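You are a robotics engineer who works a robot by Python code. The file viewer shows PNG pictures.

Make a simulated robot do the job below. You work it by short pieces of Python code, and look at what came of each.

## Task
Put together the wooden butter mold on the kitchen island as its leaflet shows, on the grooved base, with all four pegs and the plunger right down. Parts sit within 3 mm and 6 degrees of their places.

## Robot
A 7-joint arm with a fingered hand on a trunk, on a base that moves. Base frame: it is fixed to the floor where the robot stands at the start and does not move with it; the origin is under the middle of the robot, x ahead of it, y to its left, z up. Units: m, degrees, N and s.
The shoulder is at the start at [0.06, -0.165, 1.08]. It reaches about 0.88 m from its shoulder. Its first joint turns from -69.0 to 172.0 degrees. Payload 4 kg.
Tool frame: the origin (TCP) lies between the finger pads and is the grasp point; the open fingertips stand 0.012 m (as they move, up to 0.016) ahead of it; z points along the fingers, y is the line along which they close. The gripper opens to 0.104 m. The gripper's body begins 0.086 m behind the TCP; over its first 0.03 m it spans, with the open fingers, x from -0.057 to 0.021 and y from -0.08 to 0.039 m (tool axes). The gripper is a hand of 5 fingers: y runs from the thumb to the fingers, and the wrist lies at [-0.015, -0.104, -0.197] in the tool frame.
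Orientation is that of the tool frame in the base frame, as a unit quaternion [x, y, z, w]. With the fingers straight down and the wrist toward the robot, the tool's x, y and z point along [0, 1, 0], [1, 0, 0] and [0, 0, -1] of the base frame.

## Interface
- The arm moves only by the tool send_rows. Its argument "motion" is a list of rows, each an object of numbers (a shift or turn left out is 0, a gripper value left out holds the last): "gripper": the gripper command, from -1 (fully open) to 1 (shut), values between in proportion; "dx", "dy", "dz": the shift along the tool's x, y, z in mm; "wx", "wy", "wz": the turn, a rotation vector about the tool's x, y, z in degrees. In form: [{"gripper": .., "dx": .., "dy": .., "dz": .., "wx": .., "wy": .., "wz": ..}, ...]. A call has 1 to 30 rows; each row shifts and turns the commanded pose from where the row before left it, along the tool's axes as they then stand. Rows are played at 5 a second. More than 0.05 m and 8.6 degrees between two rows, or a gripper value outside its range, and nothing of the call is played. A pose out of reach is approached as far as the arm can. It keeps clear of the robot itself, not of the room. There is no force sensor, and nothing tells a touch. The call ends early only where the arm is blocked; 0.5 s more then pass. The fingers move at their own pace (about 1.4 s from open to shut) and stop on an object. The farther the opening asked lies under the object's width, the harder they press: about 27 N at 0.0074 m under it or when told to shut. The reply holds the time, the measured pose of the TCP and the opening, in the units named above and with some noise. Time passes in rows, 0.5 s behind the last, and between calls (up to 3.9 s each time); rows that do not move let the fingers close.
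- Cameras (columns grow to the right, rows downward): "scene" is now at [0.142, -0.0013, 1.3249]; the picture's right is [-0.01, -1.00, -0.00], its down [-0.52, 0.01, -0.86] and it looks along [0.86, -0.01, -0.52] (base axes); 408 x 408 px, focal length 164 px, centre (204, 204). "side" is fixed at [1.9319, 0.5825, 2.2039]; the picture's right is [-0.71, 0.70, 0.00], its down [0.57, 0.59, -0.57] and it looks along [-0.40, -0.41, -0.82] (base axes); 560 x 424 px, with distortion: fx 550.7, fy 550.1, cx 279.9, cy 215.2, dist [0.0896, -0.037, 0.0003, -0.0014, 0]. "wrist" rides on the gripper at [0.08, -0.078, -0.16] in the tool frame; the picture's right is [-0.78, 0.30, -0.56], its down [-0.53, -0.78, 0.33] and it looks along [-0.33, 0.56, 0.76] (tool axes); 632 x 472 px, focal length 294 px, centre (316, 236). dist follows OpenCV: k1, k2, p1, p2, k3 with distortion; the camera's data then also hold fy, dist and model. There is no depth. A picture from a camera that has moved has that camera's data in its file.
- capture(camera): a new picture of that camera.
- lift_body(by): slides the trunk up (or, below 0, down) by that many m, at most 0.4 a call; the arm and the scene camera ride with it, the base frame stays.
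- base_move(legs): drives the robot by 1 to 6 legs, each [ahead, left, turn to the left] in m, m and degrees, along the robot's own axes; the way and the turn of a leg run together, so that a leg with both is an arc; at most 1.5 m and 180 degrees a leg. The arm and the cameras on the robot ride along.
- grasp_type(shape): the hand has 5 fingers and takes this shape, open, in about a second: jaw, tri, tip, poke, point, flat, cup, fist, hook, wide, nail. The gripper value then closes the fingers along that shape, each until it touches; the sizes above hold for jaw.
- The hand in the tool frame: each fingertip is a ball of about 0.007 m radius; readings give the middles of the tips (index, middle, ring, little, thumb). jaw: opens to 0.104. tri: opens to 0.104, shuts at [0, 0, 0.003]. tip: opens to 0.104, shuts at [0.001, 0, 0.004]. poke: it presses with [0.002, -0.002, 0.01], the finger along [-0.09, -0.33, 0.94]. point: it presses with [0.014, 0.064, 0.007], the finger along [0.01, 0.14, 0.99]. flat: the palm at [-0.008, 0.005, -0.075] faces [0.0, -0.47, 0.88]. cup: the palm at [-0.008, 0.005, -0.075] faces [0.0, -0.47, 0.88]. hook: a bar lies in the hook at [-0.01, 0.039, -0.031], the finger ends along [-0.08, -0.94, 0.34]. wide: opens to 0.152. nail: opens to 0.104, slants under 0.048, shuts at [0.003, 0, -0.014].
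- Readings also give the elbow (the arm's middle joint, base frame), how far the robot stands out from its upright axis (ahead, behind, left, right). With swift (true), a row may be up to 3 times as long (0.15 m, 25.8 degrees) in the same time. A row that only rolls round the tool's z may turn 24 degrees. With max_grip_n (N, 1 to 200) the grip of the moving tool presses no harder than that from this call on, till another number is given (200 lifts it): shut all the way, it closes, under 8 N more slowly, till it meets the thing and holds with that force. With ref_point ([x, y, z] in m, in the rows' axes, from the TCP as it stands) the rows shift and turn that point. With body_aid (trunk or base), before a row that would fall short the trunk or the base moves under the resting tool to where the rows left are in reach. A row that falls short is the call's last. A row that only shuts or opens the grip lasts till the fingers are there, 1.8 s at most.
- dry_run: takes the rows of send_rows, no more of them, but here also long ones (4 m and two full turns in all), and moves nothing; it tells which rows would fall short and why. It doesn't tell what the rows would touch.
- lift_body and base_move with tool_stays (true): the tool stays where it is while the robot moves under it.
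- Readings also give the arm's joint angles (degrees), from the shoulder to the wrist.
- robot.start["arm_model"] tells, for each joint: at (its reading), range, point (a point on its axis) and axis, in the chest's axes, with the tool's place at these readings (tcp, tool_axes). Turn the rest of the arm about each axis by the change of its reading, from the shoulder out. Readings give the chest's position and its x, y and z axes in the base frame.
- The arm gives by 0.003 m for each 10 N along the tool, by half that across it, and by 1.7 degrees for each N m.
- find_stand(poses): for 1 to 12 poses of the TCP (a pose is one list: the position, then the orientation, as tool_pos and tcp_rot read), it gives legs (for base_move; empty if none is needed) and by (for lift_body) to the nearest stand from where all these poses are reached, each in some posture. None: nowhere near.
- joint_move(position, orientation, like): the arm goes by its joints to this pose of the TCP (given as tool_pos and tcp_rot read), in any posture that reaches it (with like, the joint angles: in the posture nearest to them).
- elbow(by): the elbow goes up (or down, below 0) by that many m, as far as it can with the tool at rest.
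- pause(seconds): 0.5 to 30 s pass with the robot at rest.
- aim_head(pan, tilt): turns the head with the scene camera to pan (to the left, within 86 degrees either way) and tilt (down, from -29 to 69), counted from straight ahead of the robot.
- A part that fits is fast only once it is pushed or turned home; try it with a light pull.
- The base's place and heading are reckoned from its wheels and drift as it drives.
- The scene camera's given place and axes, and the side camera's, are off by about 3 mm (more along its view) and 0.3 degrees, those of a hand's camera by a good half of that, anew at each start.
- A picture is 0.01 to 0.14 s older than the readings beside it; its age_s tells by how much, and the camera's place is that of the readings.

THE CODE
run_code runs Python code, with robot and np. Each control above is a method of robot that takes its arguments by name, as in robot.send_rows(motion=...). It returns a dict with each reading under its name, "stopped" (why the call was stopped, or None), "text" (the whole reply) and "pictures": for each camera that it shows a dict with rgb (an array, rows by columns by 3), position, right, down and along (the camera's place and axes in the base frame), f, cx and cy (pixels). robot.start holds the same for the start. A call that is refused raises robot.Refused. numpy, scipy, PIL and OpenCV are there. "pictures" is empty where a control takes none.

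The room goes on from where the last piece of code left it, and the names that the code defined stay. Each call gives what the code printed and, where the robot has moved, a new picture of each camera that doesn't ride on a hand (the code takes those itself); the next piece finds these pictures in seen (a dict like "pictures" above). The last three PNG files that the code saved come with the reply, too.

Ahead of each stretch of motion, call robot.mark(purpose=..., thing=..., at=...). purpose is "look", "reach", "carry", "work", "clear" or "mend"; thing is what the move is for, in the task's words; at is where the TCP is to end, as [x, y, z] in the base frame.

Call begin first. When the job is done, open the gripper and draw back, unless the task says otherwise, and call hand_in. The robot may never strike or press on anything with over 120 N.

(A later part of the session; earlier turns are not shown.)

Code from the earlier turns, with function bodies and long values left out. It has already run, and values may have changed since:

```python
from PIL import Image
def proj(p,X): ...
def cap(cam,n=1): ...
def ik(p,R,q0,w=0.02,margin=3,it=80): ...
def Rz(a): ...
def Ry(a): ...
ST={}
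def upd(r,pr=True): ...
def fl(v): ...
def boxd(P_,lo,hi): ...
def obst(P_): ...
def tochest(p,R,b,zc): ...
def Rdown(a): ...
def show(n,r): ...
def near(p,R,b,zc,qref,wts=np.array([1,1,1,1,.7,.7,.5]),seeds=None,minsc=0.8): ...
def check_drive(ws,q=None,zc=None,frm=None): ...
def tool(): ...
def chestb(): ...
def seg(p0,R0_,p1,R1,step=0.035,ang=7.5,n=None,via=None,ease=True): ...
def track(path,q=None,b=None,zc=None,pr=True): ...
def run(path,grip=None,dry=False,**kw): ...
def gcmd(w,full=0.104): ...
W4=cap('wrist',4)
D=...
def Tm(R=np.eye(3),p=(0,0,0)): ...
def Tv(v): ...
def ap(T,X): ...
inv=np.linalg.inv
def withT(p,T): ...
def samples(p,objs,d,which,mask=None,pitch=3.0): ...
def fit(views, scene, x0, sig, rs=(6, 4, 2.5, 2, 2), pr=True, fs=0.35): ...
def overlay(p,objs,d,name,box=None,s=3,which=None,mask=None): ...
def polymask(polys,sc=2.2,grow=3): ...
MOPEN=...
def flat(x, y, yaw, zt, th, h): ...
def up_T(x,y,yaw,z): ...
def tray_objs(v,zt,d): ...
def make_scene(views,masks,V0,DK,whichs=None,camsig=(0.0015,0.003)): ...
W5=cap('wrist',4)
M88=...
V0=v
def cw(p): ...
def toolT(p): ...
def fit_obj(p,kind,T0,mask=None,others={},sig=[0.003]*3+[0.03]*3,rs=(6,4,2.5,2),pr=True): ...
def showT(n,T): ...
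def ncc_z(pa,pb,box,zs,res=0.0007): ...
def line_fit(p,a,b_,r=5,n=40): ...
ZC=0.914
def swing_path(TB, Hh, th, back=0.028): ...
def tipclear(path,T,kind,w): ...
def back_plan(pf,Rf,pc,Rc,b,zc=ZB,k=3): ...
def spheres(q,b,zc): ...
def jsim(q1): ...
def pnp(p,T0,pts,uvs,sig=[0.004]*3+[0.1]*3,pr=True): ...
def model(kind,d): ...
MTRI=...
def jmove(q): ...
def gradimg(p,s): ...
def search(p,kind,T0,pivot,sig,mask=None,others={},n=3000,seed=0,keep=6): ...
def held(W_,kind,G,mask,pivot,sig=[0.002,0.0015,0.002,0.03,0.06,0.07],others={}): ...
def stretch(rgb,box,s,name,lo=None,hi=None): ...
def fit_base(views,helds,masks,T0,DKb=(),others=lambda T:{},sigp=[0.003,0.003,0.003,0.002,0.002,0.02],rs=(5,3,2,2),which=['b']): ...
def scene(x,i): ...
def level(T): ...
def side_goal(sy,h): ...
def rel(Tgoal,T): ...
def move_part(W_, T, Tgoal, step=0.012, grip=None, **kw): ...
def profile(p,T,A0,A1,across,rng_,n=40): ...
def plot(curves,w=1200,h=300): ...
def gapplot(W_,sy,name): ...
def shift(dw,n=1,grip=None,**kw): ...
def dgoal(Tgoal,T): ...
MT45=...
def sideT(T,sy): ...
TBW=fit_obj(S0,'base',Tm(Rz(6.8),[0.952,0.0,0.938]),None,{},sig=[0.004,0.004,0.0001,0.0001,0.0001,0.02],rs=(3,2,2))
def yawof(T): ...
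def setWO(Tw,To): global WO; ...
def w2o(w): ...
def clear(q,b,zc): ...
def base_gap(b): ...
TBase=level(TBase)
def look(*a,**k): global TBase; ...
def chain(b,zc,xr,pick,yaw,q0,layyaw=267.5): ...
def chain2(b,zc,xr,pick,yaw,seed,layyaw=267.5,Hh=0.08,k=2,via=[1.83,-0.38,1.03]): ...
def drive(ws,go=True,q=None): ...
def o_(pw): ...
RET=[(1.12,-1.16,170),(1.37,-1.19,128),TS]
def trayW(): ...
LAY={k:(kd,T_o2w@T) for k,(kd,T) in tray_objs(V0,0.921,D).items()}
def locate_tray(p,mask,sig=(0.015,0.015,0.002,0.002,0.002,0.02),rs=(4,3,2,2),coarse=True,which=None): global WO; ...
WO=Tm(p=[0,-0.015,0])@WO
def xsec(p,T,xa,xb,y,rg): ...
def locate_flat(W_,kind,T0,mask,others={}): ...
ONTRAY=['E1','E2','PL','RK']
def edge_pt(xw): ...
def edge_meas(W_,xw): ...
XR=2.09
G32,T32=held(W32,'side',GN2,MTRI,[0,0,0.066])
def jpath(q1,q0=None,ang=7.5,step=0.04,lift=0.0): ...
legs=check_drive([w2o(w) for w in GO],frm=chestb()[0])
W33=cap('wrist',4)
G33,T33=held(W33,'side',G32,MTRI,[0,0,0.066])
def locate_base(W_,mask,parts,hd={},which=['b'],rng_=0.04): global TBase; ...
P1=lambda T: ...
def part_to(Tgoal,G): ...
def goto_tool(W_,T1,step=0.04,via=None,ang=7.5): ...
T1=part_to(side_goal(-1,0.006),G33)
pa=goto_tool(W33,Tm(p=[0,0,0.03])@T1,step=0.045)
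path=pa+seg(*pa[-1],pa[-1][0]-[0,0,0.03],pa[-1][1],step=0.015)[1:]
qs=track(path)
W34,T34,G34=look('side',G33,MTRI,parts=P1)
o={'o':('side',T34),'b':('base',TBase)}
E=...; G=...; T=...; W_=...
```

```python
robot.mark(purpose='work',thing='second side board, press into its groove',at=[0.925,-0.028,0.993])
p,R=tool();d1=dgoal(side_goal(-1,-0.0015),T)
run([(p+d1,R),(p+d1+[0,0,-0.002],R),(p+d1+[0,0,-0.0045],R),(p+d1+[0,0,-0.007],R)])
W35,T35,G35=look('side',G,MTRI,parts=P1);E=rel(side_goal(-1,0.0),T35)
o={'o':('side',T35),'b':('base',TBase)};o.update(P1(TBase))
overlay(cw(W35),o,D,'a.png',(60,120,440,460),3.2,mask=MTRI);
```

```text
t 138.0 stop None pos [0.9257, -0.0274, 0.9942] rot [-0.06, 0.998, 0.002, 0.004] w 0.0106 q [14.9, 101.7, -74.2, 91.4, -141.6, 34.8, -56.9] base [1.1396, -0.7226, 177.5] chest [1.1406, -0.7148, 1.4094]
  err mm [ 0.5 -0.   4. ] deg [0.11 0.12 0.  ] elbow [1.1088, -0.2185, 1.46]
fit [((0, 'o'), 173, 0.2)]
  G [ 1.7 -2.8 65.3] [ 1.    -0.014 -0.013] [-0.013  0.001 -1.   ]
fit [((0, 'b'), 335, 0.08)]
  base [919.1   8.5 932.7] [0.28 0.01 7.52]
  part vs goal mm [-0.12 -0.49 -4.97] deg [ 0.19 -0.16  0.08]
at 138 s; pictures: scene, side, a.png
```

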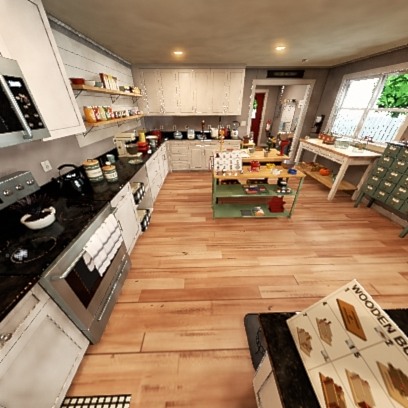

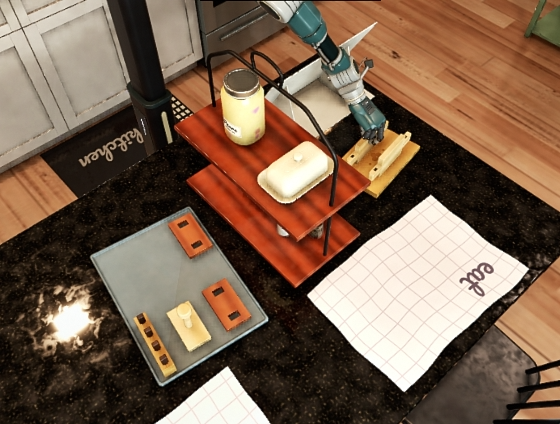

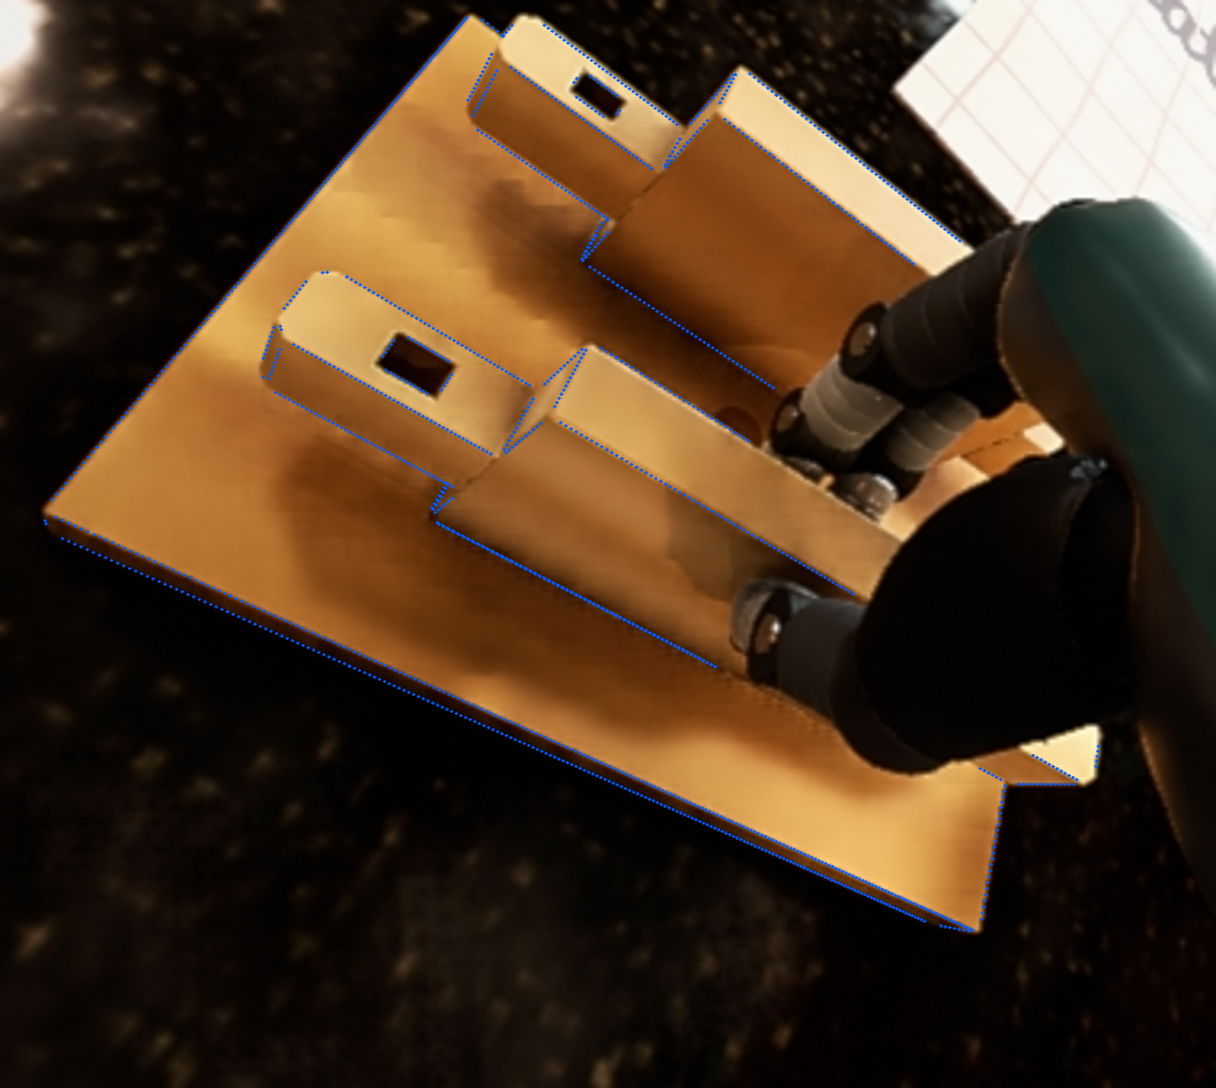

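```python
robot.mark(purpose='clear',thing='second side board',at=[0.93,-0.02,1.255])
p,R=tool()
path=[(p+[0,0,0.004],R),(p+[0,0,0.004],R),(p+[0,0,0.004],R),(p+[0,0,0.022],R),(p+[0,0.004,0.055],R)]
run(path,grip=[1]+[gcmd(0.04)]*4,max_grip_n=200)
D['GD']=0.005
P2=lambda T:{'s1':('side',sideT(T,1)),'s2':('side',sideT(T,-1))}
W36,_,_=look(None,None,MT45,parts=P2)
o={'b':('base',TBase)};o.update(P2(TBase))
for k,sy in(('s1',1),('s2',-1)):
    T=fit_obj(cw(W36),'side',sideT(TBase,sy),MT45,{a:v for a,v in o.items() if a!=k},sig=[0.001]*3+[0.02]*3,rs=(3,2,1.5));rel(sideT(TBase,sy),T);o[k]=('side',T)
overlay(cw(W36),o,D,'a.png',(60,140,420,472),3.3,mask=MT45)
WOs=WO.copy();WO=np.eye(4)
for b,zc,xr in [((1.58,-0.80,100),1.41,2.09),((1.55,-0.80,110),1.41,2.05)]:
    chain2(b,zc,xr,[1.531,-0.177,0.931],169.4,[65,39,-80,68,-76,51,126],Hh=0.07,k=2,via=[1.75,-0.38,1.03])
    show('hover',near([1.531,-0.177,1.0],Rdown(169.4),b,zc,np.array([65,39,-80,68,-76,51,126]),minsc=0.1))
WO=WOs
```

```text
t 140.5 stop None pos [0.9257, -0.025, 1.0454] rot [-0.06, 0.998, 0.001, 0.004] w 0.0406 q [14.3, 109.3, -71.5, 96.2, -134.4, 34.3, -62.6] base [1.1396, -0.7226, 177.5] chest [1.1399, -0.7144, 1.4093]
  err mm [ 0.  -1.6 -3.8] deg [-0.11 -0.01 -0.  ] elbow [1.1167, -0.2256, 1.5024]
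fit [((0, 'b'), 311, 0.12)]
  base [919.6   9.6 933.2] [0.1  0.04 7.58]
fit [((0, 'o'), 99, 0.07)]
  part vs goal mm [-0.31 -0.72  0.35] deg [-0.65  0.13  0.04]
fit [((0, 'o'), 149, 0.13)]
  part vs goal mm [ 0.26 -0.74 -1.42] deg [ 0.16 -0.58  0.18]
(1.58, -0.8, 100) 1.41 2.09 gap 0.059
   [37, 1, -2, 63, -144, 85, 114] [[-19, 68, -5, 76, -107, 99, -1], [-46, 12, 48, 86, -76, 38, -83]] jm 3 dq 17 cl 0.005
   [38, 5, -8, 63, -138, 83, 117] [[-19, 68, -5, 76, -107, 99, -1], [-46, 12, 48, 86, -76, 38, -83]] jm 3 dq 17 cl 0.005
   [38, 8, -15, 63, -132, 80, 119] [[-19, 68, -5, 76, -107, 99, 0], [-46, 12, 48, 86, -76, 38, -83]] jm 3 dq 17 cl 0.005
   [41, 15, -28, 63, -121, 74, 124] [[-16, 73, -15, 76, -100, 93, 1], [1, 81, -104, 86, -75, -66, -2]] jm 10 dq 29 cl 0.005
   [45, 21, -41, 63, -111, 67, 128] [[-2, 80, -38, 76, -90, 85, 1], [-15, 82, -85, 86, -77, -64, -3]] jm 20 dq 18 cl 0.005
   [51, 25, -55, 63, -100, 60, 130] [[14, 82, -58, 76, -85, 82, 1], [9, 81, -113, 86, -74, -68, -2]] jm 26 dq 30 cl 0.005
   [77, 29, -108, 63, -55, 36, 123] [[64, 82, -117, 76, -77, 75, 0], [32, 77, -142, 86, -68, -73, 0]] jm 3 dq 38 cl 0.005
hover (1.17, [65, 31, -82, 64, -79, 48, 131], 0.058, ('low', 21))
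(1.55, -0.8, 110) 1.41 2.05 gap 0.039
   [30, 16, 1, 73, -133, 86, 118] [[-43, 59, 23, 78, -111, 101, -2], [-45, 2, 61, 85, -77, 44, -85]] jm 3 dq 15 cl 0.005
   [30, 12, 7, 73, -139, 89, 115] [[-43, 59, 23, 78, -111, 101, -2], [-45, 2, 61, 85, -77, 44, -85]] jm 3 dq 15 cl 0.005
   [30, 8, 12, 73, -145, 92, 111] [[-43, 59, 23, 78, -111, 101, -2], [-45, 2, 61, 85, -77, 44, -85]] jm 3 dq 15 cl 0.005
   [32, 4, 18, 73, -150, 94, 108] [[-43, 59, 23, 78, -111, 101, -2], [-45, 2, 61, 85, -77, 44, -85]] jm 3 dq 15 cl 0.005
   [33, 31, -24, 73, -113, 72, 127] [[-52, 70, 16, 78, -95, 88, 1], [-45, 2, 61, 85, -77, 44, -85]] jm 3 dq 15 cl 0.005
   [38, 38, -37, 73, -103, 64, 130] [[-23, 92, -41, 78, -68, 66, -3], [18, 72, -142, 85, -58, -87, 7]] jm 3 dq 39 cl 0.005
   [44, 43, -51, 73, -94, 57, 131] [[-1, 91, -62, 78, -69, 66, -2], [18, 72, -142, 85, -58, -87, 7]] jm 3 dq 26 cl 0.005
   [52, 46, -66, 73, -85, 50, 131] [[15, 91, -78, 78, -69, 67, -2], [18, 72, -142, 85, -58, -87, 7]] jm 3 dq 25 cl 0.005
   [60, 48, -80, 73, -76, 44, 130] [[30, 91, -93, 78, -69, 67, -2], [18, 72, -142, 85, -58, -87, 7]] jm 3 dq 19 cl 0.005
   [68, 48, -94, 73, -67, 38, 127] [[44, 91, -106, 78, -70, 67, -2], [18, 72, -142, 85, -58, -87, 7]] jm 3 dq 22 cl 0.005
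hover (1.17, [61, 49, -80, 74, -77, 45, 131], 0.058, ('low', 21))
at 140 s; pictures: scene, side, a.png
```

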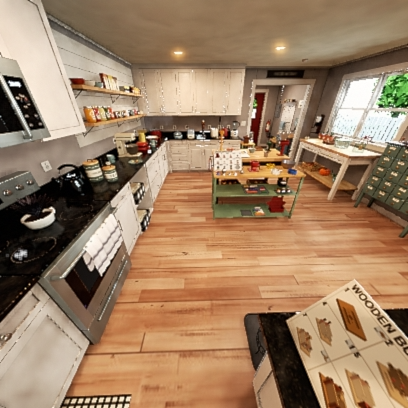

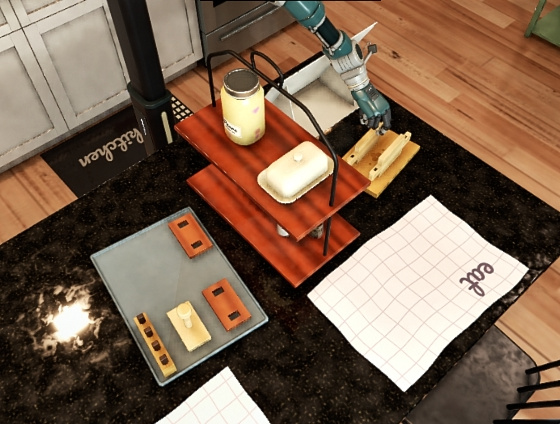

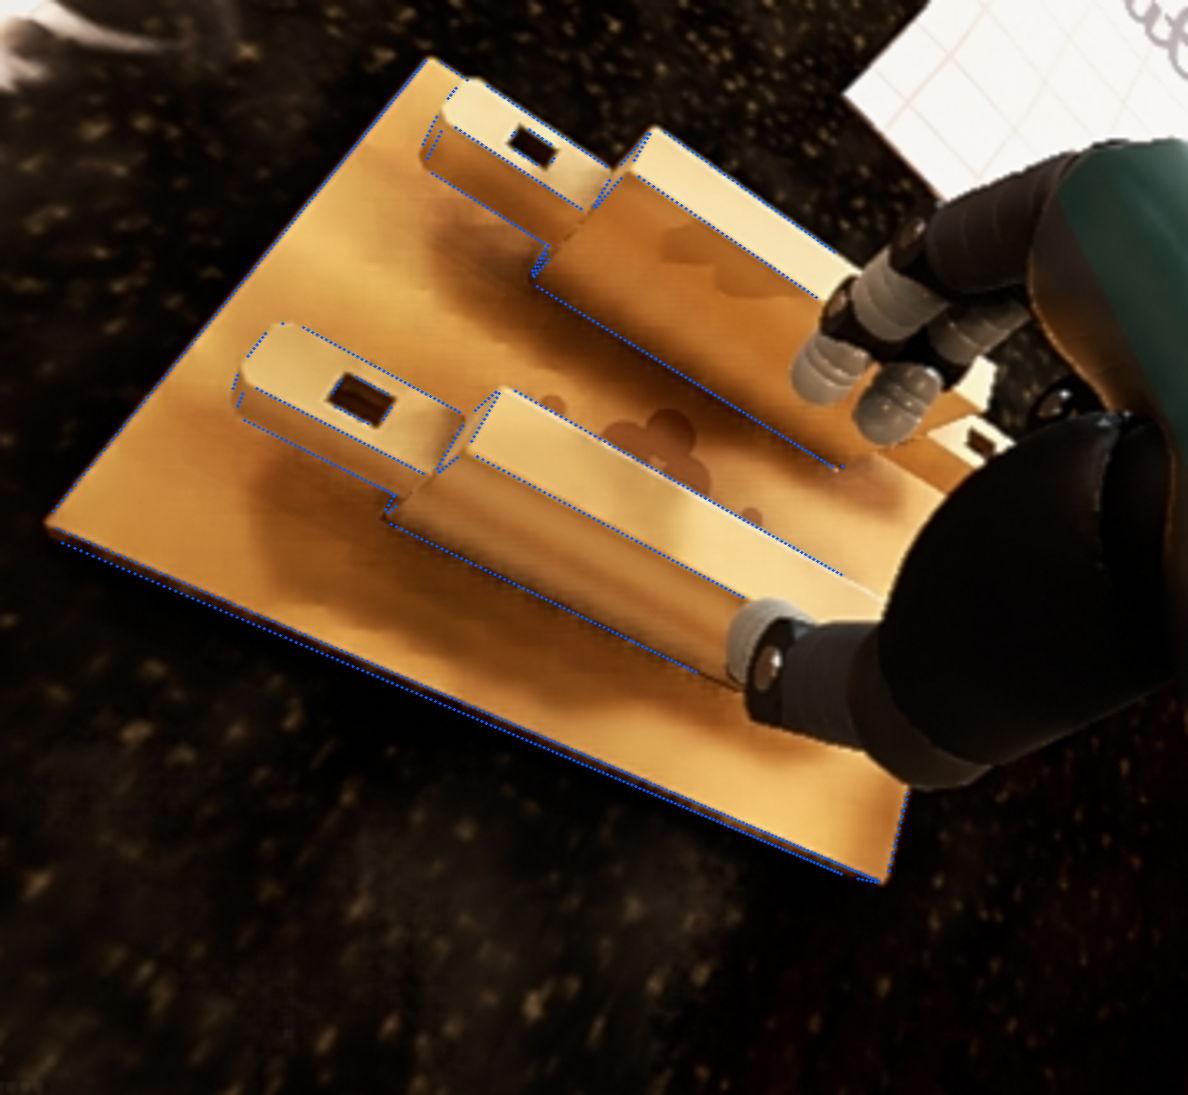

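```python
p,R=tool()
path=seg(p,R,o_([0.95,-0.03,1.255]),Rdown(96.8-yawof(WO)),step=0.045);track(path)
run(path,grip=gcmd(0.084))
robot.mark(purpose='reach',thing='first end board',at=fl(o_([1.531,-0.177,0.933])))
legs=check_drive([w2o(w) for w in RET],frm=chestb()[0])
upd(robot.base_move(legs=legs))
b,zc=chestb();yw=-yawof(WO)
qh,e=ik(*tochest(o_([1.56,-0.18,1.03]),Rdown(169.4+yw),b,zc),[48,25,-45,70,-108,66,128]);print(qh,e)
jsim(qh)
```

```text
track n 6 err 0.0001 clear 0.07 ('leaf', 15) at 0 jm 11 qend [  13.  136.  -60.  101.  -91.   34. -100.]
t 142.5 stop None pos [0.9164, -0.022, 1.2535] rot [-0.068, 0.998, -0.002, 0.001] w 0.0828 q [15.3, 134.8, -60.6, 101.3, -91.8, 35.2, -100.3] base [1.1396, -0.7226, 177.5] chest [1.1399, -0.7151, 1.4105]
  err mm [-0.8 -0.4 -1.5] deg [-0.22 -0.13  0.19] elbow [1.1472, -0.3049, 1.6323]
leg [-0.007  0.436 -6.722] min clear 0.083 ('leaf', 21) at 12 base gap 0.038 ymin -1.149
leg [ -0.235  -0.105 -42.   ] min clear 0.054 ('arch', 21) at 7 base gap 0.393 ymin -1.176
leg [  0.274  -0.354 -28.   ] min clear 0.348 ('counter', 21) at 4 base gap 0.059 ymin -1.176
t 150.7 stop None pos [2.1912, -0.4209, 1.2536] rot [0.567, 0.823, -0.003, 0.002] w 0.0829 q [16.1, 134.4, -60.4, 101.3, -92.4, 36.5, -100.5] base [1.5658, -0.7938, 100.2] chest [1.5647, -0.7935, 1.4089]
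[  49.2136   25.2811  -44.0891   65.9154 -105.5126   69.3713  129.8534] 1.0829697282256258e-05
[ 2.191 -0.423  1.256] 0.346 ('counter', 21)
[ 2.162 -0.362  1.191] 0.264 ('counter', 21)
[ 2.122 -0.301  1.134] 0.186 ('counter', 21)
[ 2.069 -0.246  1.084] 0.122 ('counter', 21)
[ 1.998 -0.199  1.041] 0.079 ('counter', 21)
[ 1.906 -0.164  1.009] 0.059 ('counter', 21)
[ 1.794 -0.145  0.993] 0.062 ('counter', 21)
[ 1.665 -0.144  0.999] 0.084 ('counter', 21)
[ 1.529 -0.163  1.03 ] 0.076 ('up', 21)
at 151 s; pictures: scene, side
```

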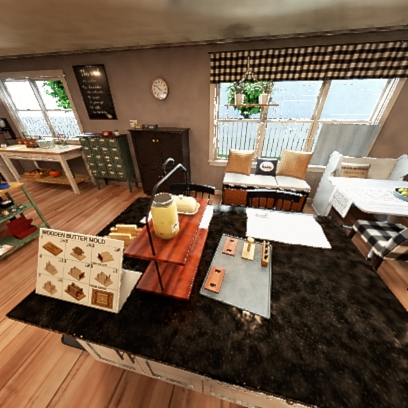

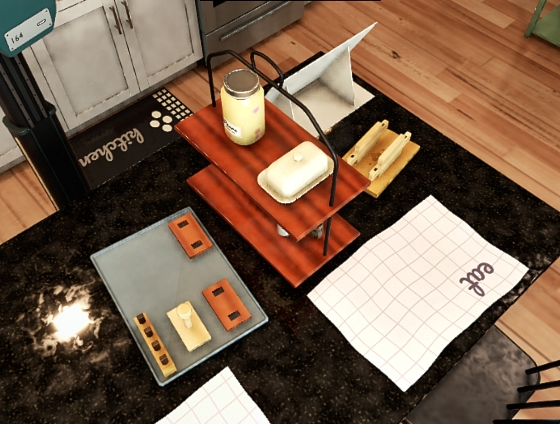

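```python
_obst0=obst
def obst(P_):
    d=_obst0(P_)
    d['rack']=boxd(ap(inv(LAY['RK'][1]),P_),[-0.08,-0.016,0],[0.08,0.016,0.072])
    if 'PL' in ONTRAY: d['plunger']=boxd(ap(inv(LAY['PL'][1]),P_),[-0.02,-0.02,0],[0.02,0.02,0.085])
    return d
HANDS=np.array([[0.08,-0.078,-0.16,0.028],[0.045,-0.08,-0.17,0.015],[-0.015,-0.02,-0.09,0.04],[-0.015,-0.05,-0.125,0.042],[-0.015,-0.075,-0.16,0.045],[-0.012,0.04,-0.05,0.03],[0,0.05,0,0.012],[0,-0.05,0,0.012]])
qh,e=ik(*tochest(o_([1.565,-0.195,1.05]),Rdown(169.4+yw),b,zc),qh);print(qh,e)
jsim(qh)
try: jmove(qh)
except robot.Refused as ex: print(ex)
W37=cap('wrist',4)
M84=polymask([[(678,500),(750,435),(870,398),(925,398),(1390,690),(1390,1038),(1060,1038),(915,770),(790,840),(690,865),(600,860),(578,820),(595,775),(690,745),(720,680),(790,600),(780,560),(725,555)]])
o=locate_tray(cw(W37),M84,which=['E1']);overlay(cw(W37),o,D,'a.png',(0,60,440,472),2.8,mask=M84);
```

```text
[  48.2702   28.2353  -43.6202   72.8979 -105.5228   71.0937  134.1183] 1.0470712226305361e-05
[ 2.191 -0.423  1.256] 0.324 ('counter', 22)
[ 2.157 -0.364  1.19 ] 0.247 ('counter', 22)
[ 2.114 -0.306  1.134] 0.177 ('counter', 22)
[ 2.058 -0.252  1.087] 0.118 ('counter', 22)
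[ 1.986 -0.208  1.047] 0.075 ('counter', 22)
[ 1.896 -0.176  1.019] 0.053 ('counter', 22)
[ 1.787 -0.159  1.007] 0.053 ('counter', 22)
[ 1.664 -0.16   1.016] 0.076 ('counter', 22)
[ 1.534 -0.178  1.05 ] 0.075 ('up', 21)
t 155.8 stop None pos [1.5321, -0.1774, 1.0484] rot [-0.645, 0.764, 0.0, 0.0] w 0.0829 q [48.8, 29.6, -45.3, 74.1, -104.2, 70.2, 134.6] base [1.5659, -0.7936, 100.2] chest [1.5618, -0.7913, 1.4076]
fit [((0, 'E1'), 187, 0.14)]
  drift [ 8.1 -7.8 -0.1] [-0.22  0.44 -0.48]
  robot in world [ 1.582 -0.802] 100.1
at 156 s; pictures: scene, side, a.png
```

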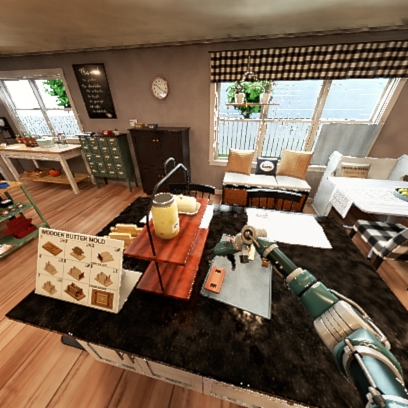

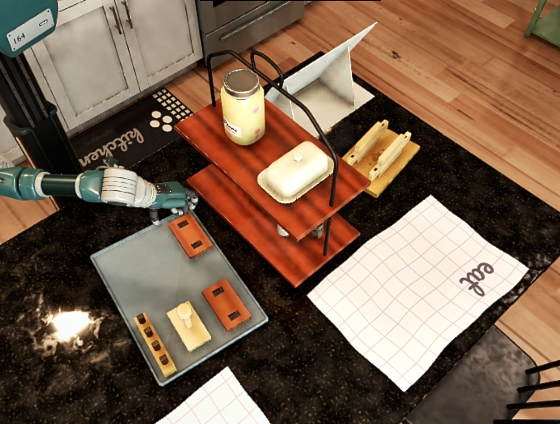

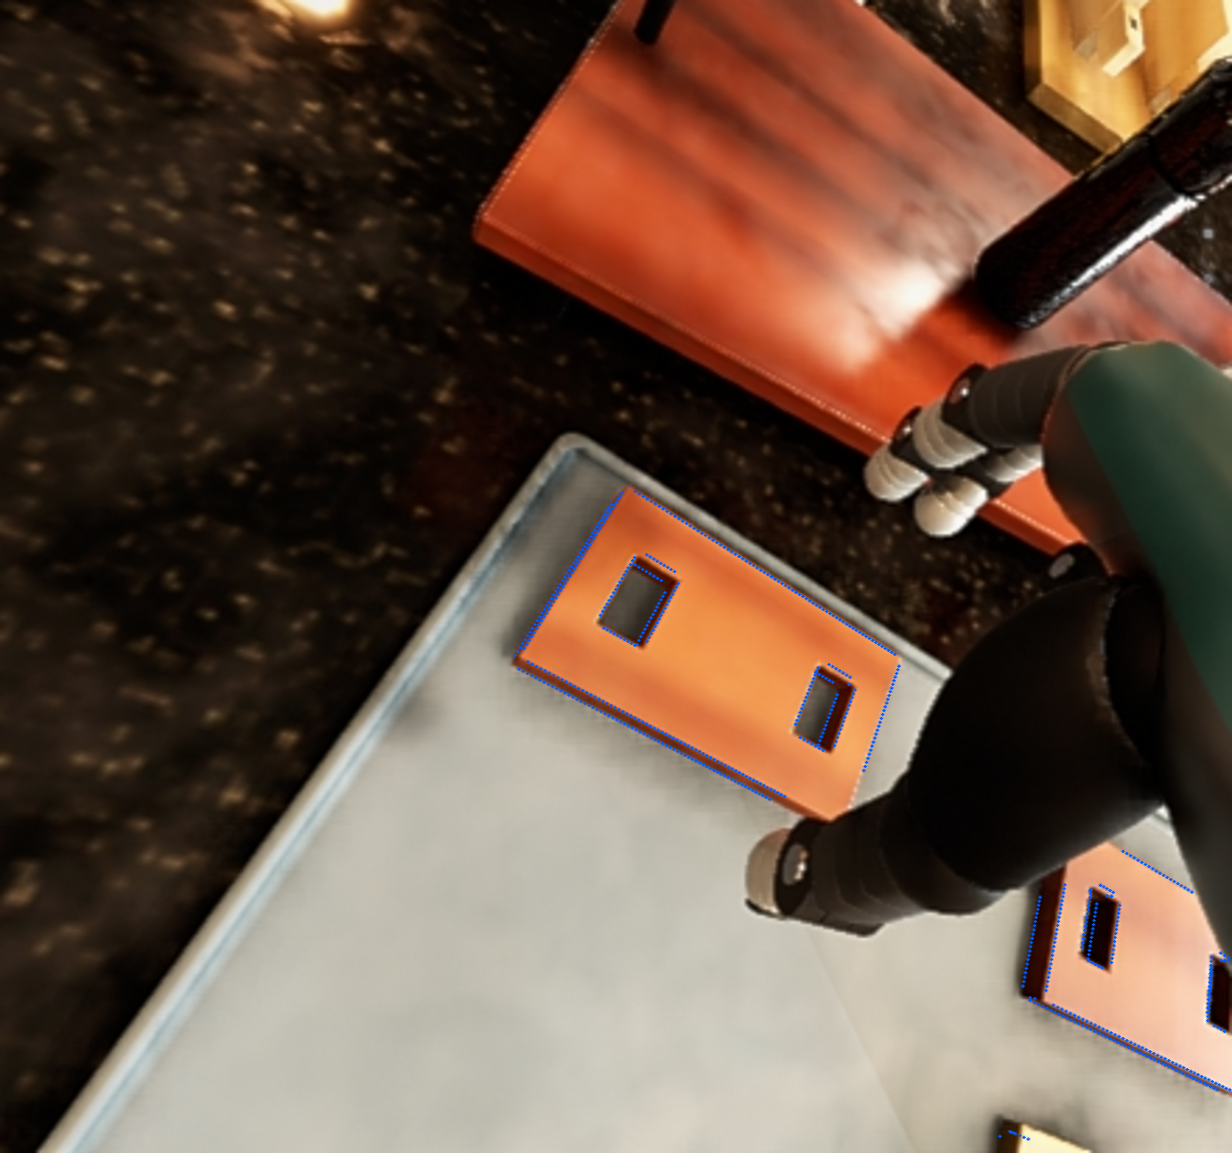

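```python
D.update(m0=0.0207,m1=0.0483,ET=0.014)
KE=['EH','ET','MW','m0','m1','MS']
vs=[W4,W5,W37];Ts=[flat(*V0['E1'],0.921,D['ET'],D['EH'])]*2+[o['E1'][1]];Ms=[MOPEN,M88,M84]
def scene(x,i):
    d=dict(D);d.update(zip(KE,x[18:]));return cw(vs[i]),{'o':('end',Ts[i]@Tv(x[6*i:6*i+6]))},d,['o'],Ms[i]
x=fit(vs,scene,np.r_[np.zeros(18),[D[k] for k in KE]],np.r_[np.tile([0.002]*3+[0.004,0.02,0.004],3),[0.002]*len(KE)],rs=(2.5,2,1.5,1.5))
print({k:round(float(a)*1000,1) for k,a in zip(KE,x[18:])})
D.update({k:float(a) for k,a in zip(KE,x[18:])})
TE=Ts[2]@Tv(x[12:18]);c=ap(TE,[0,0,D['EH']/2]);yaw=float(np.degrees(np.arctan2(TE[1,2],TE[0,2])));print(c,yaw)
ims=[plot([xsec(cw(W37),TE,-0.082,-0.07,-0.002,(-0.03,0.005)),xsec(cw(W37),TE,0.07,0.082,-0.002,(-0.03,0.005))],1200,250)]
im=overlay(cw(W37),{'o':('end',TE)},D,None,(160,200,360,370),6,mask=M84)
Image.fromarray(np.vstack([im]+ims)).save('a.png')
```

```text
fit [((0, 'o'), 248, 0.13), ((1, 'o'), 220, 0.05), ((2, 'o'), 182, 0.06)]
{'EH': 69.8, 'ET': 12.4, 'MW': 17.7, 'm0': 21.2, 'm1': 49.0, 'MS': 80.1}
[ 1.5075 -0.1674  0.9282] -10.296337612918741
at 156 s; pictures: a.png
```

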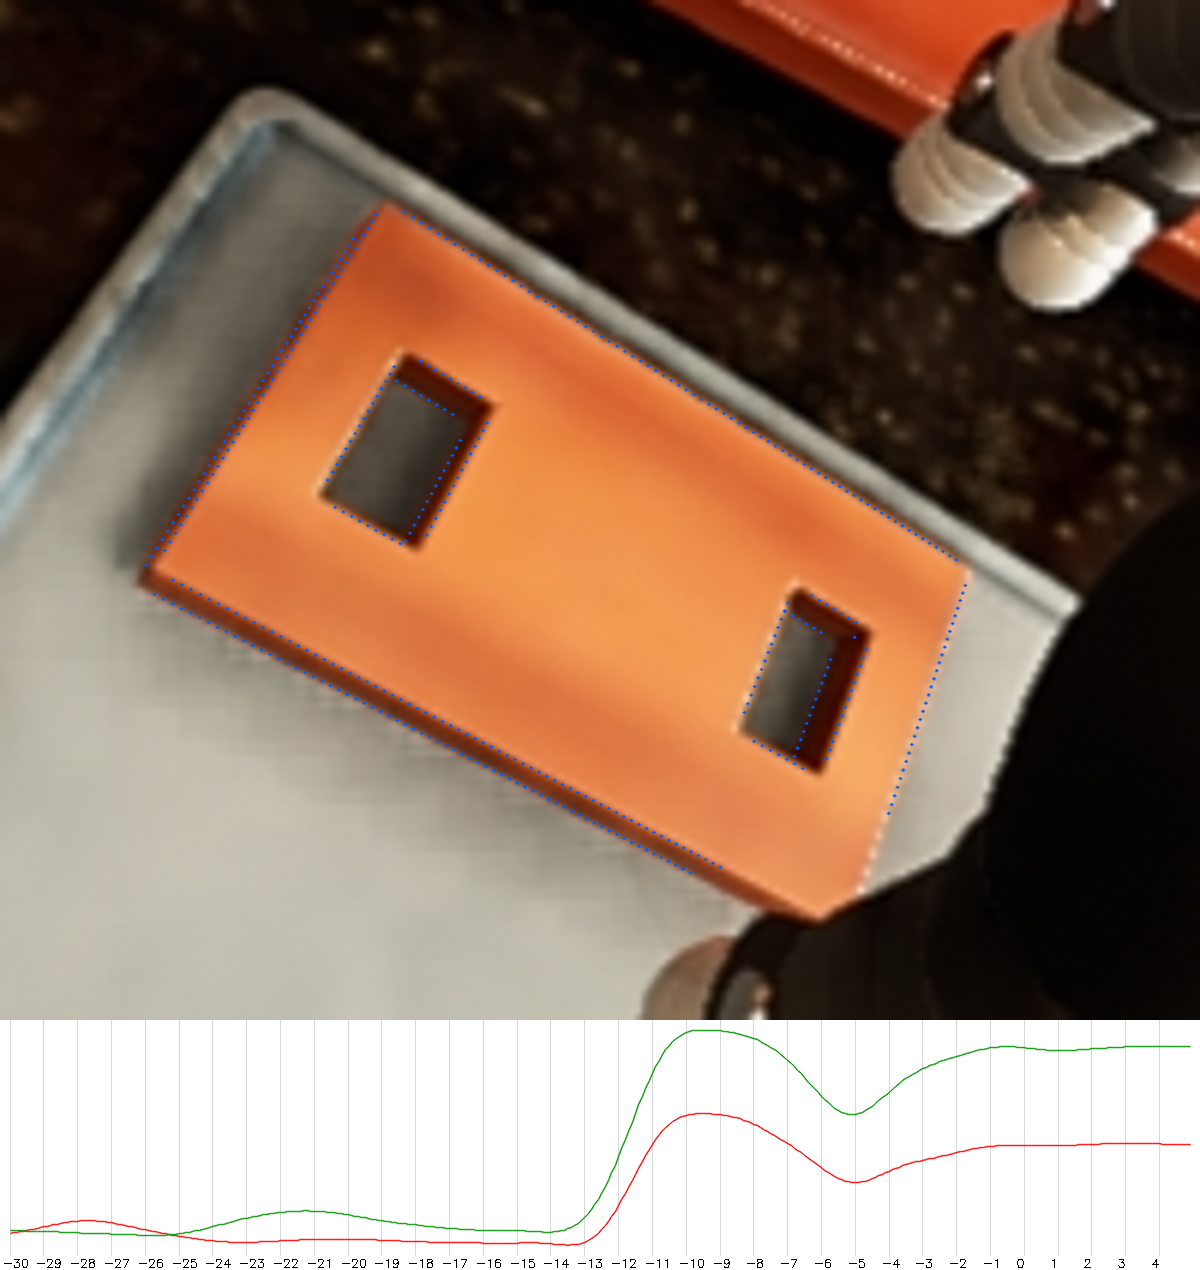

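```python
D.update(EH=0.07,ET=0.013,MW=0.0178,m0=0.021,m1=0.049,MS=0.08)
Rp=Rdown(yaw+180);ty=Rp[:,1];g0=np.r_[c[:2],0]
a1=g0-ty*0.0043+[0,0,0.9375]
p,R=tool();path=seg(p,R,a1+[0,0,0.02],Rp,via=a1+[0.005,0,0.07],step=0.03);track(path);run(path);print(ST['fingertips'])
W38=cap('wrist',4)
TE,c,yaw=locate_flat(W38,'end',TE,M84)
print(np.round(ap(inv(TE)@toolT(W38),ST['fingertips'])*1000,1))
overlay(cw(W38),{'o':('end',TE)},D,'a.png',(130,150,430,430),3.5,mask=M84);
```

```text
track n 5 err 0.0 clear 0.019 ('low', 22) at 4 jm 39 qend [  46.   21.  -47.   58. -105.   62.  124.]
t 157.7 stop None pos [1.5117, -0.1692, 0.9583] rot [-0.639, 0.769, -0.001, -0.004] w 0.0829 q [46.1, 22.1, -47.2, 58.8, -105.1, 61.5, 125.0] base [1.5659, -0.7936, 100.2] chest [1.5614, -0.7913, 1.4076]
  err mm [-0.1 -1.1  0.8] deg [-0.38  0.28 -0.25] elbow [1.7796, -0.4472, 1.1936]
[[0.0072, 0.0491, 0.0038], [-0.0084, 0.0493, 0.0045], [-0.0246, -0.0068, -0.0549], [-0.0356, -0.0081, -0.0619], [-0.0003, -0.0495, 0.0026]]
search 0.729
fit [((0, 'o'), 160, 0.09)]
  centre [ 1.5077 -0.1659  0.9277] yaw -10.4
[[ -8.5  27.1 -11.1]
 [  7.1  26.4 -11.2]
 [ 22.7  85.9  44.9]
 [ 33.7  93.   46.3]
 [ -1.6  28.4  87.5]]
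at 158 s; pictures: scene, side, a.png
```

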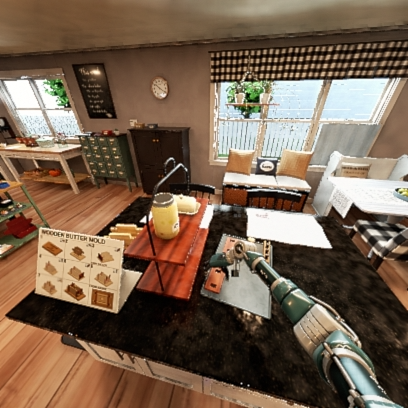

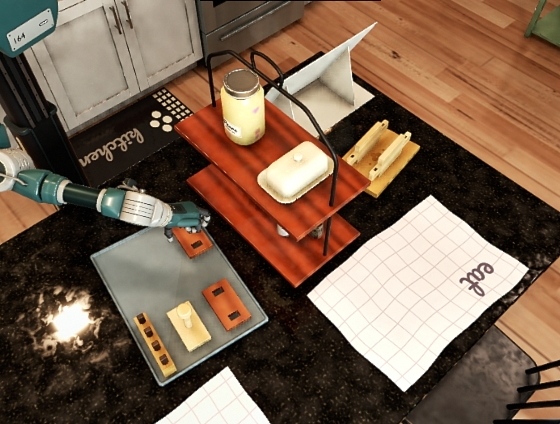

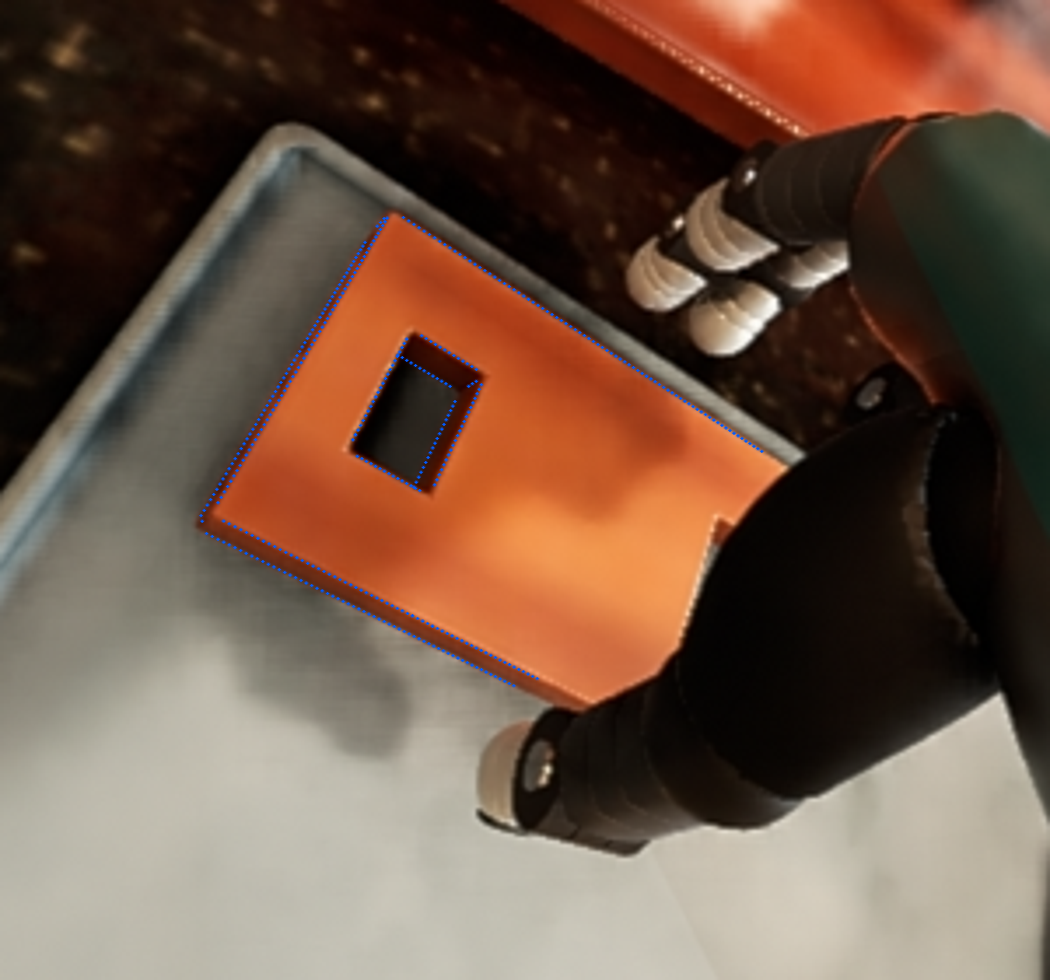

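```python
p,R=tool();ty=R[:,1].copy();ty[2]=0
pts_=[p+[0,0,-0.009],p+[0,0,-0.016],p+[0,0,-0.0203],p-ty*0.004+[0,0,-0.0203],p-ty*0.009+[0,0,-0.0208],p-ty*0.0135+[0,0,-0.023],p-ty*0.015+[0,0,-0.0247]]
run([(a,R) for a in pts_])
W39=cap('wrist',4)
TE2,c,yaw=locate_flat(W39,'end',TE@Tm(p=[0,0,0.010]),M84)
print(np.round(ap(inv(TE2)@toolT(W39),ST['fingertips'])*1000,1))
overlay(cw(W39),{'o':('end',TE2)},D,'a.png',(130,150,430,430),3.5,mask=M84);
```

```text
t 159.4 stop None pos [1.5253, -0.1715, 0.9345] rot [-0.639, 0.769, -0.001, -0.004] w 0.0829 q [44.4, 22.5, -46.8, 56.5, -103.8, 59.9, 121.1] base [1.5659, -0.7936, 100.2] chest [1.5615, -0.7914, 1.4076]
  err mm [-1.1  0.4  0.9] deg [0. 0. 0.] elbow [1.7846, -0.4535, 1.1884]
search 0.707
fit [((0, 'o'), 193, 0.09)]
  centre [ 1.52   -0.1667  0.9278] yaw -10.04
[[-8.8  3.3 -7.7]
 [ 6.8  2.6 -7.8]
 [22.3 62.  48.6]
 [33.2 69.1 50. ]
 [-2.3  4.4 90.9]]
at 159 s; pictures: scene, side, a.png
```

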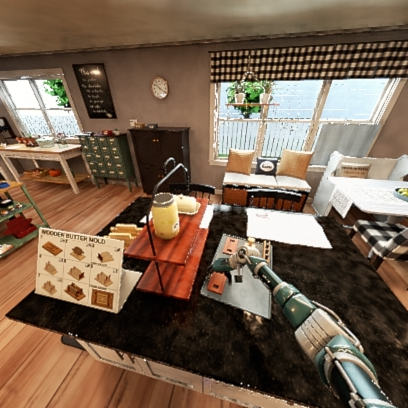

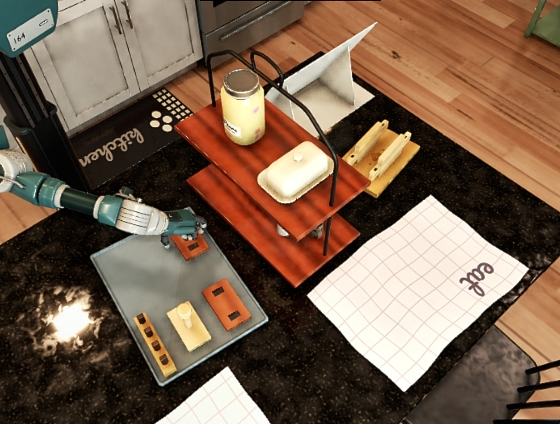

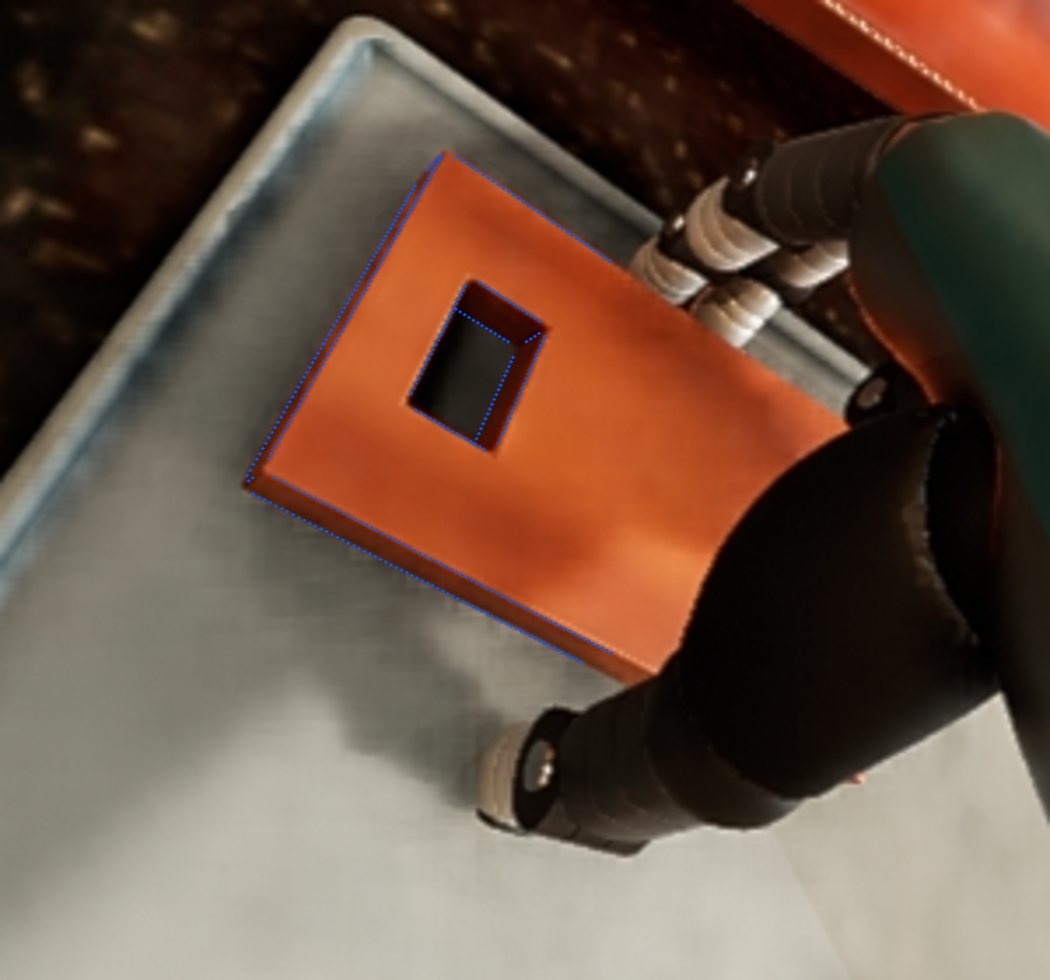

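```python
r=upd(robot.send_rows(motion=[{'dz':1.4,'dy':3,'gripper':gcmd(0.064)},{'gripper':gcmd(0.064)},{}],max_grip_n=14));print(ST['fingertips'])
robot.mark(purpose='carry',thing='first end board',at=fl(edge_pt(XR)+[0,0.01,0.014]))
p,R=tool();run(seg(p,R,p+[0.008,0,0.03],R,n=3,ease=False));print(ST['fingertips'])
W40=cap('wrist',4)
M66=polymask([[(672,520),(740,445),(870,398),(925,398),(1390,690),(1390,1038),(1060,1038),(915,765),(790,835),(690,848),(605,820),(592,780),(608,748),(700,735),(720,680),(790,600),(770,575),(715,570)]])
G40,T40=held(W40,'end',inv(toolT(W39))@TE2@Tm(p=[0,0.001,0.0065]),M66,[0,0,0.035],sig=[0.002,0.001,0.002,0.02,0.03,0.02]);showT('G',G40)
overlay(cw(W40),{'o':('end',T40)},D,'a.png',(130,150,430,430),3.5,mask=M66);
```

```text
t 160.5 stop None pos [1.524, -0.1706, 0.9322] rot [-0.639, 0.769, 0.001, -0.004] w 0.0663 q [44.6, 21.9, -46.9, 55.8, -103.9, 59.6, 120.9] base [1.5659, -0.7936, 100.2] chest [1.5615, -0.7916, 1.4077]
[[0.0072, 0.0404, 0.0037], [-0.008, 0.0395, 0.0039], [-0.0249, -0.0067, -0.0586], [-0.036, -0.008, -0.0641], [-0.001, -0.0404, 0.0033]]
t 161.6 stop None pos [1.5324, -0.1719, 0.9627] rot [-0.638, 0.77, 0.0, -0.003] w 0.0656 q [44.4, 24.4, -44.9, 61.8, -105.3, 63.1, 124.7] base [1.5659, -0.7936, 100.2] chest [1.5617, -0.7913, 1.4081]
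  err mm [ 0.4 -1.3  0.5] deg [-0.02 -0.16 -0.16] elbow [1.7921, -0.4555, 1.1928]
[[0.009, 0.039, 0.0038], [-0.0079, 0.0393, 0.0036], [-0.0246, -0.0052, -0.0653], [-0.0372, -0.0066, -0.0693], [-0.0002, -0.0411, 0.0032]]
search 0.66
fit [((0, 'o'), 195, 0.19)]
held pivot [-1.7 -1.4  6. ] axes x [-0.999  0.031  0.017] z [-0.031 -0.999 -0.012]
G p [-0.6 33.6  6.4] axes x [-0.999  0.031  0.017] y [-0.017  0.012 -1.   ] z [-0.031 -0.999 -0.012]
at 162 s; pictures: scene, side, a.png
```

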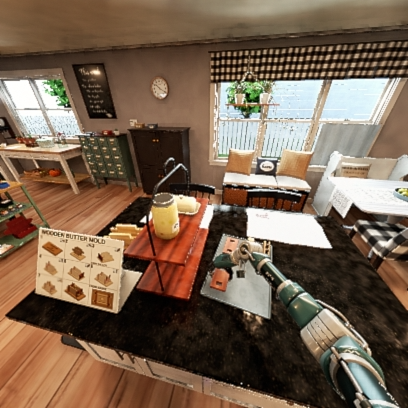

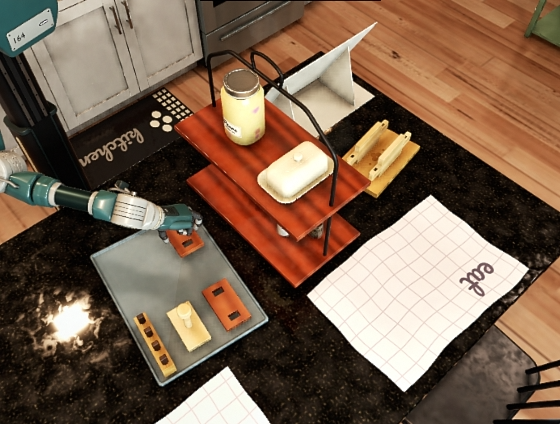

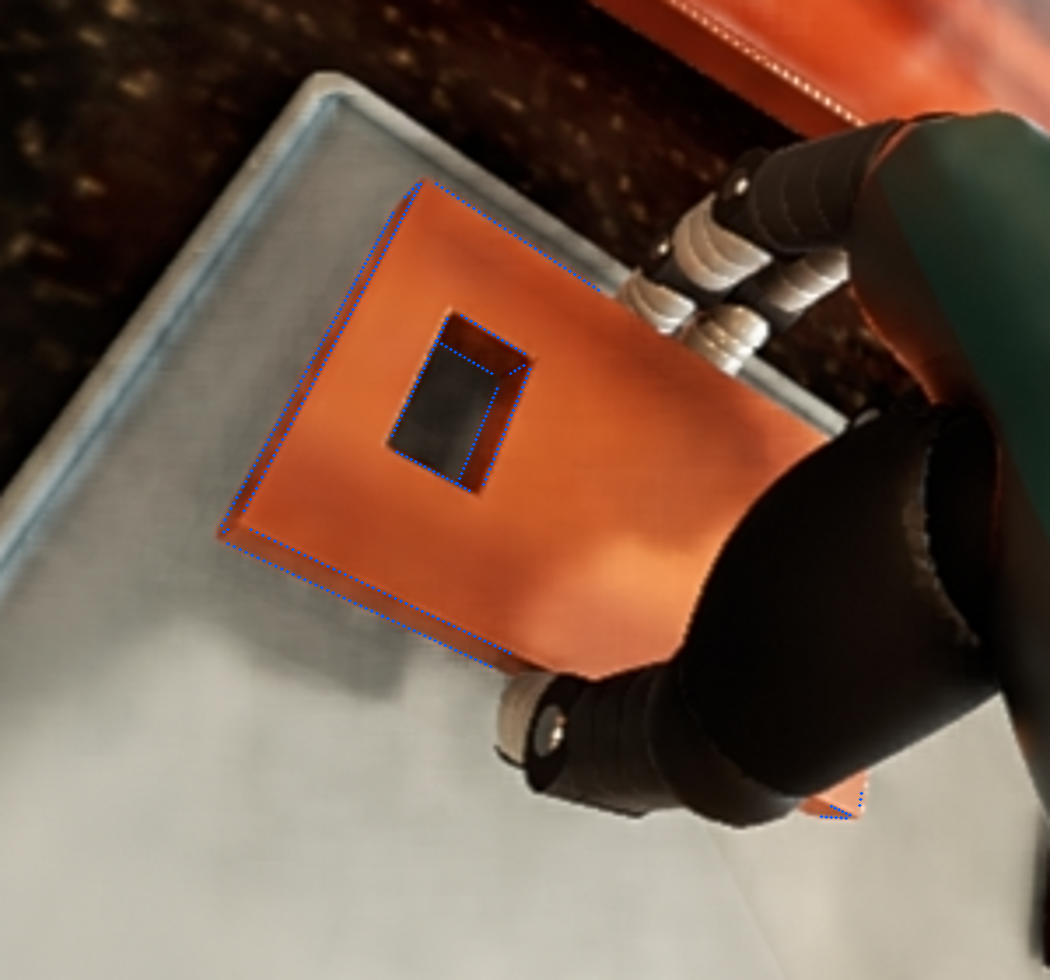

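```python
ONTRAY=['E2','PL','RK']
FLIP=Tm(Ry(180),[0,0,D['EH']]);G40=G40@FLIP
p,R=tool();yw=-yawof(WO);gy=np.degrees(np.arctan2(G40[1,0],G40[0,0]));print(gy)
Rl=Rdown(267.5+yw+gy);pl=edge_pt(XR)+[0,0.008,0.042]
path=seg(p,R,pl,Rl,via=o_([1.72,-0.38,1.02]),step=0.042)
qs=track(path);run(path)
W41=cap('wrist',3)
G41,T41=held(W41,'end',G40,M66,[0,0,0.035],sig=[0.001,0.001,0.001,0.01,0.02,0.01])
e0,u,n=edge_meas(W41,XR);cB=ap(T41,[0,0,0.035]);print('centre inside edge',(cB-e0)@n,'bottom over counter',cB[2]-0.0065-ZC,'yaw',yawof(T41),np.degrees(np.arctan2(u[1],u[0])))
overlay(cw(W41),{'o':('end',T41)},D,'b.png',(0,60,450,420),2.6,mask=M66);
```

```text
-1.7601567776507454
track n 17 err 0.0 clear 0.024 ('counter', 23) at 16 jm 24 qend [  1.  87. -46.  81. -82.  82.   3.]
t 166.1 stop None pos [2.0683, -0.5012, 0.9552] rot [0.999, -0.032, -0.001, 0.001] w 0.0653 q [3.6, 86.7, -47.7, 81.0, -83.0, 82.8, 3.9] base [1.5659, -0.7936, 100.2] chest [1.5652, -0.7924, 1.4087]
  err mm [-0.3  3.2 -0.8] deg [-0.11  0.12  0.27] elbow [2.0419, -0.6296, 1.3764]
search 0.708
fit [((0, 'o'), 195, 0.18)]
held pivot [-1.7 -2.1  5.7] axes x [ 0.999 -0.025 -0.024] z [0.025 1.    0.009]
  edge offsets mm 2.5 2.4
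centre inside edge 0.009818763979942994 bottom over counter 0.028970007382018492 yaw -2.4197366593798937 -1.9782823469747928
at 166 s; pictures: scene, side, b.png
```

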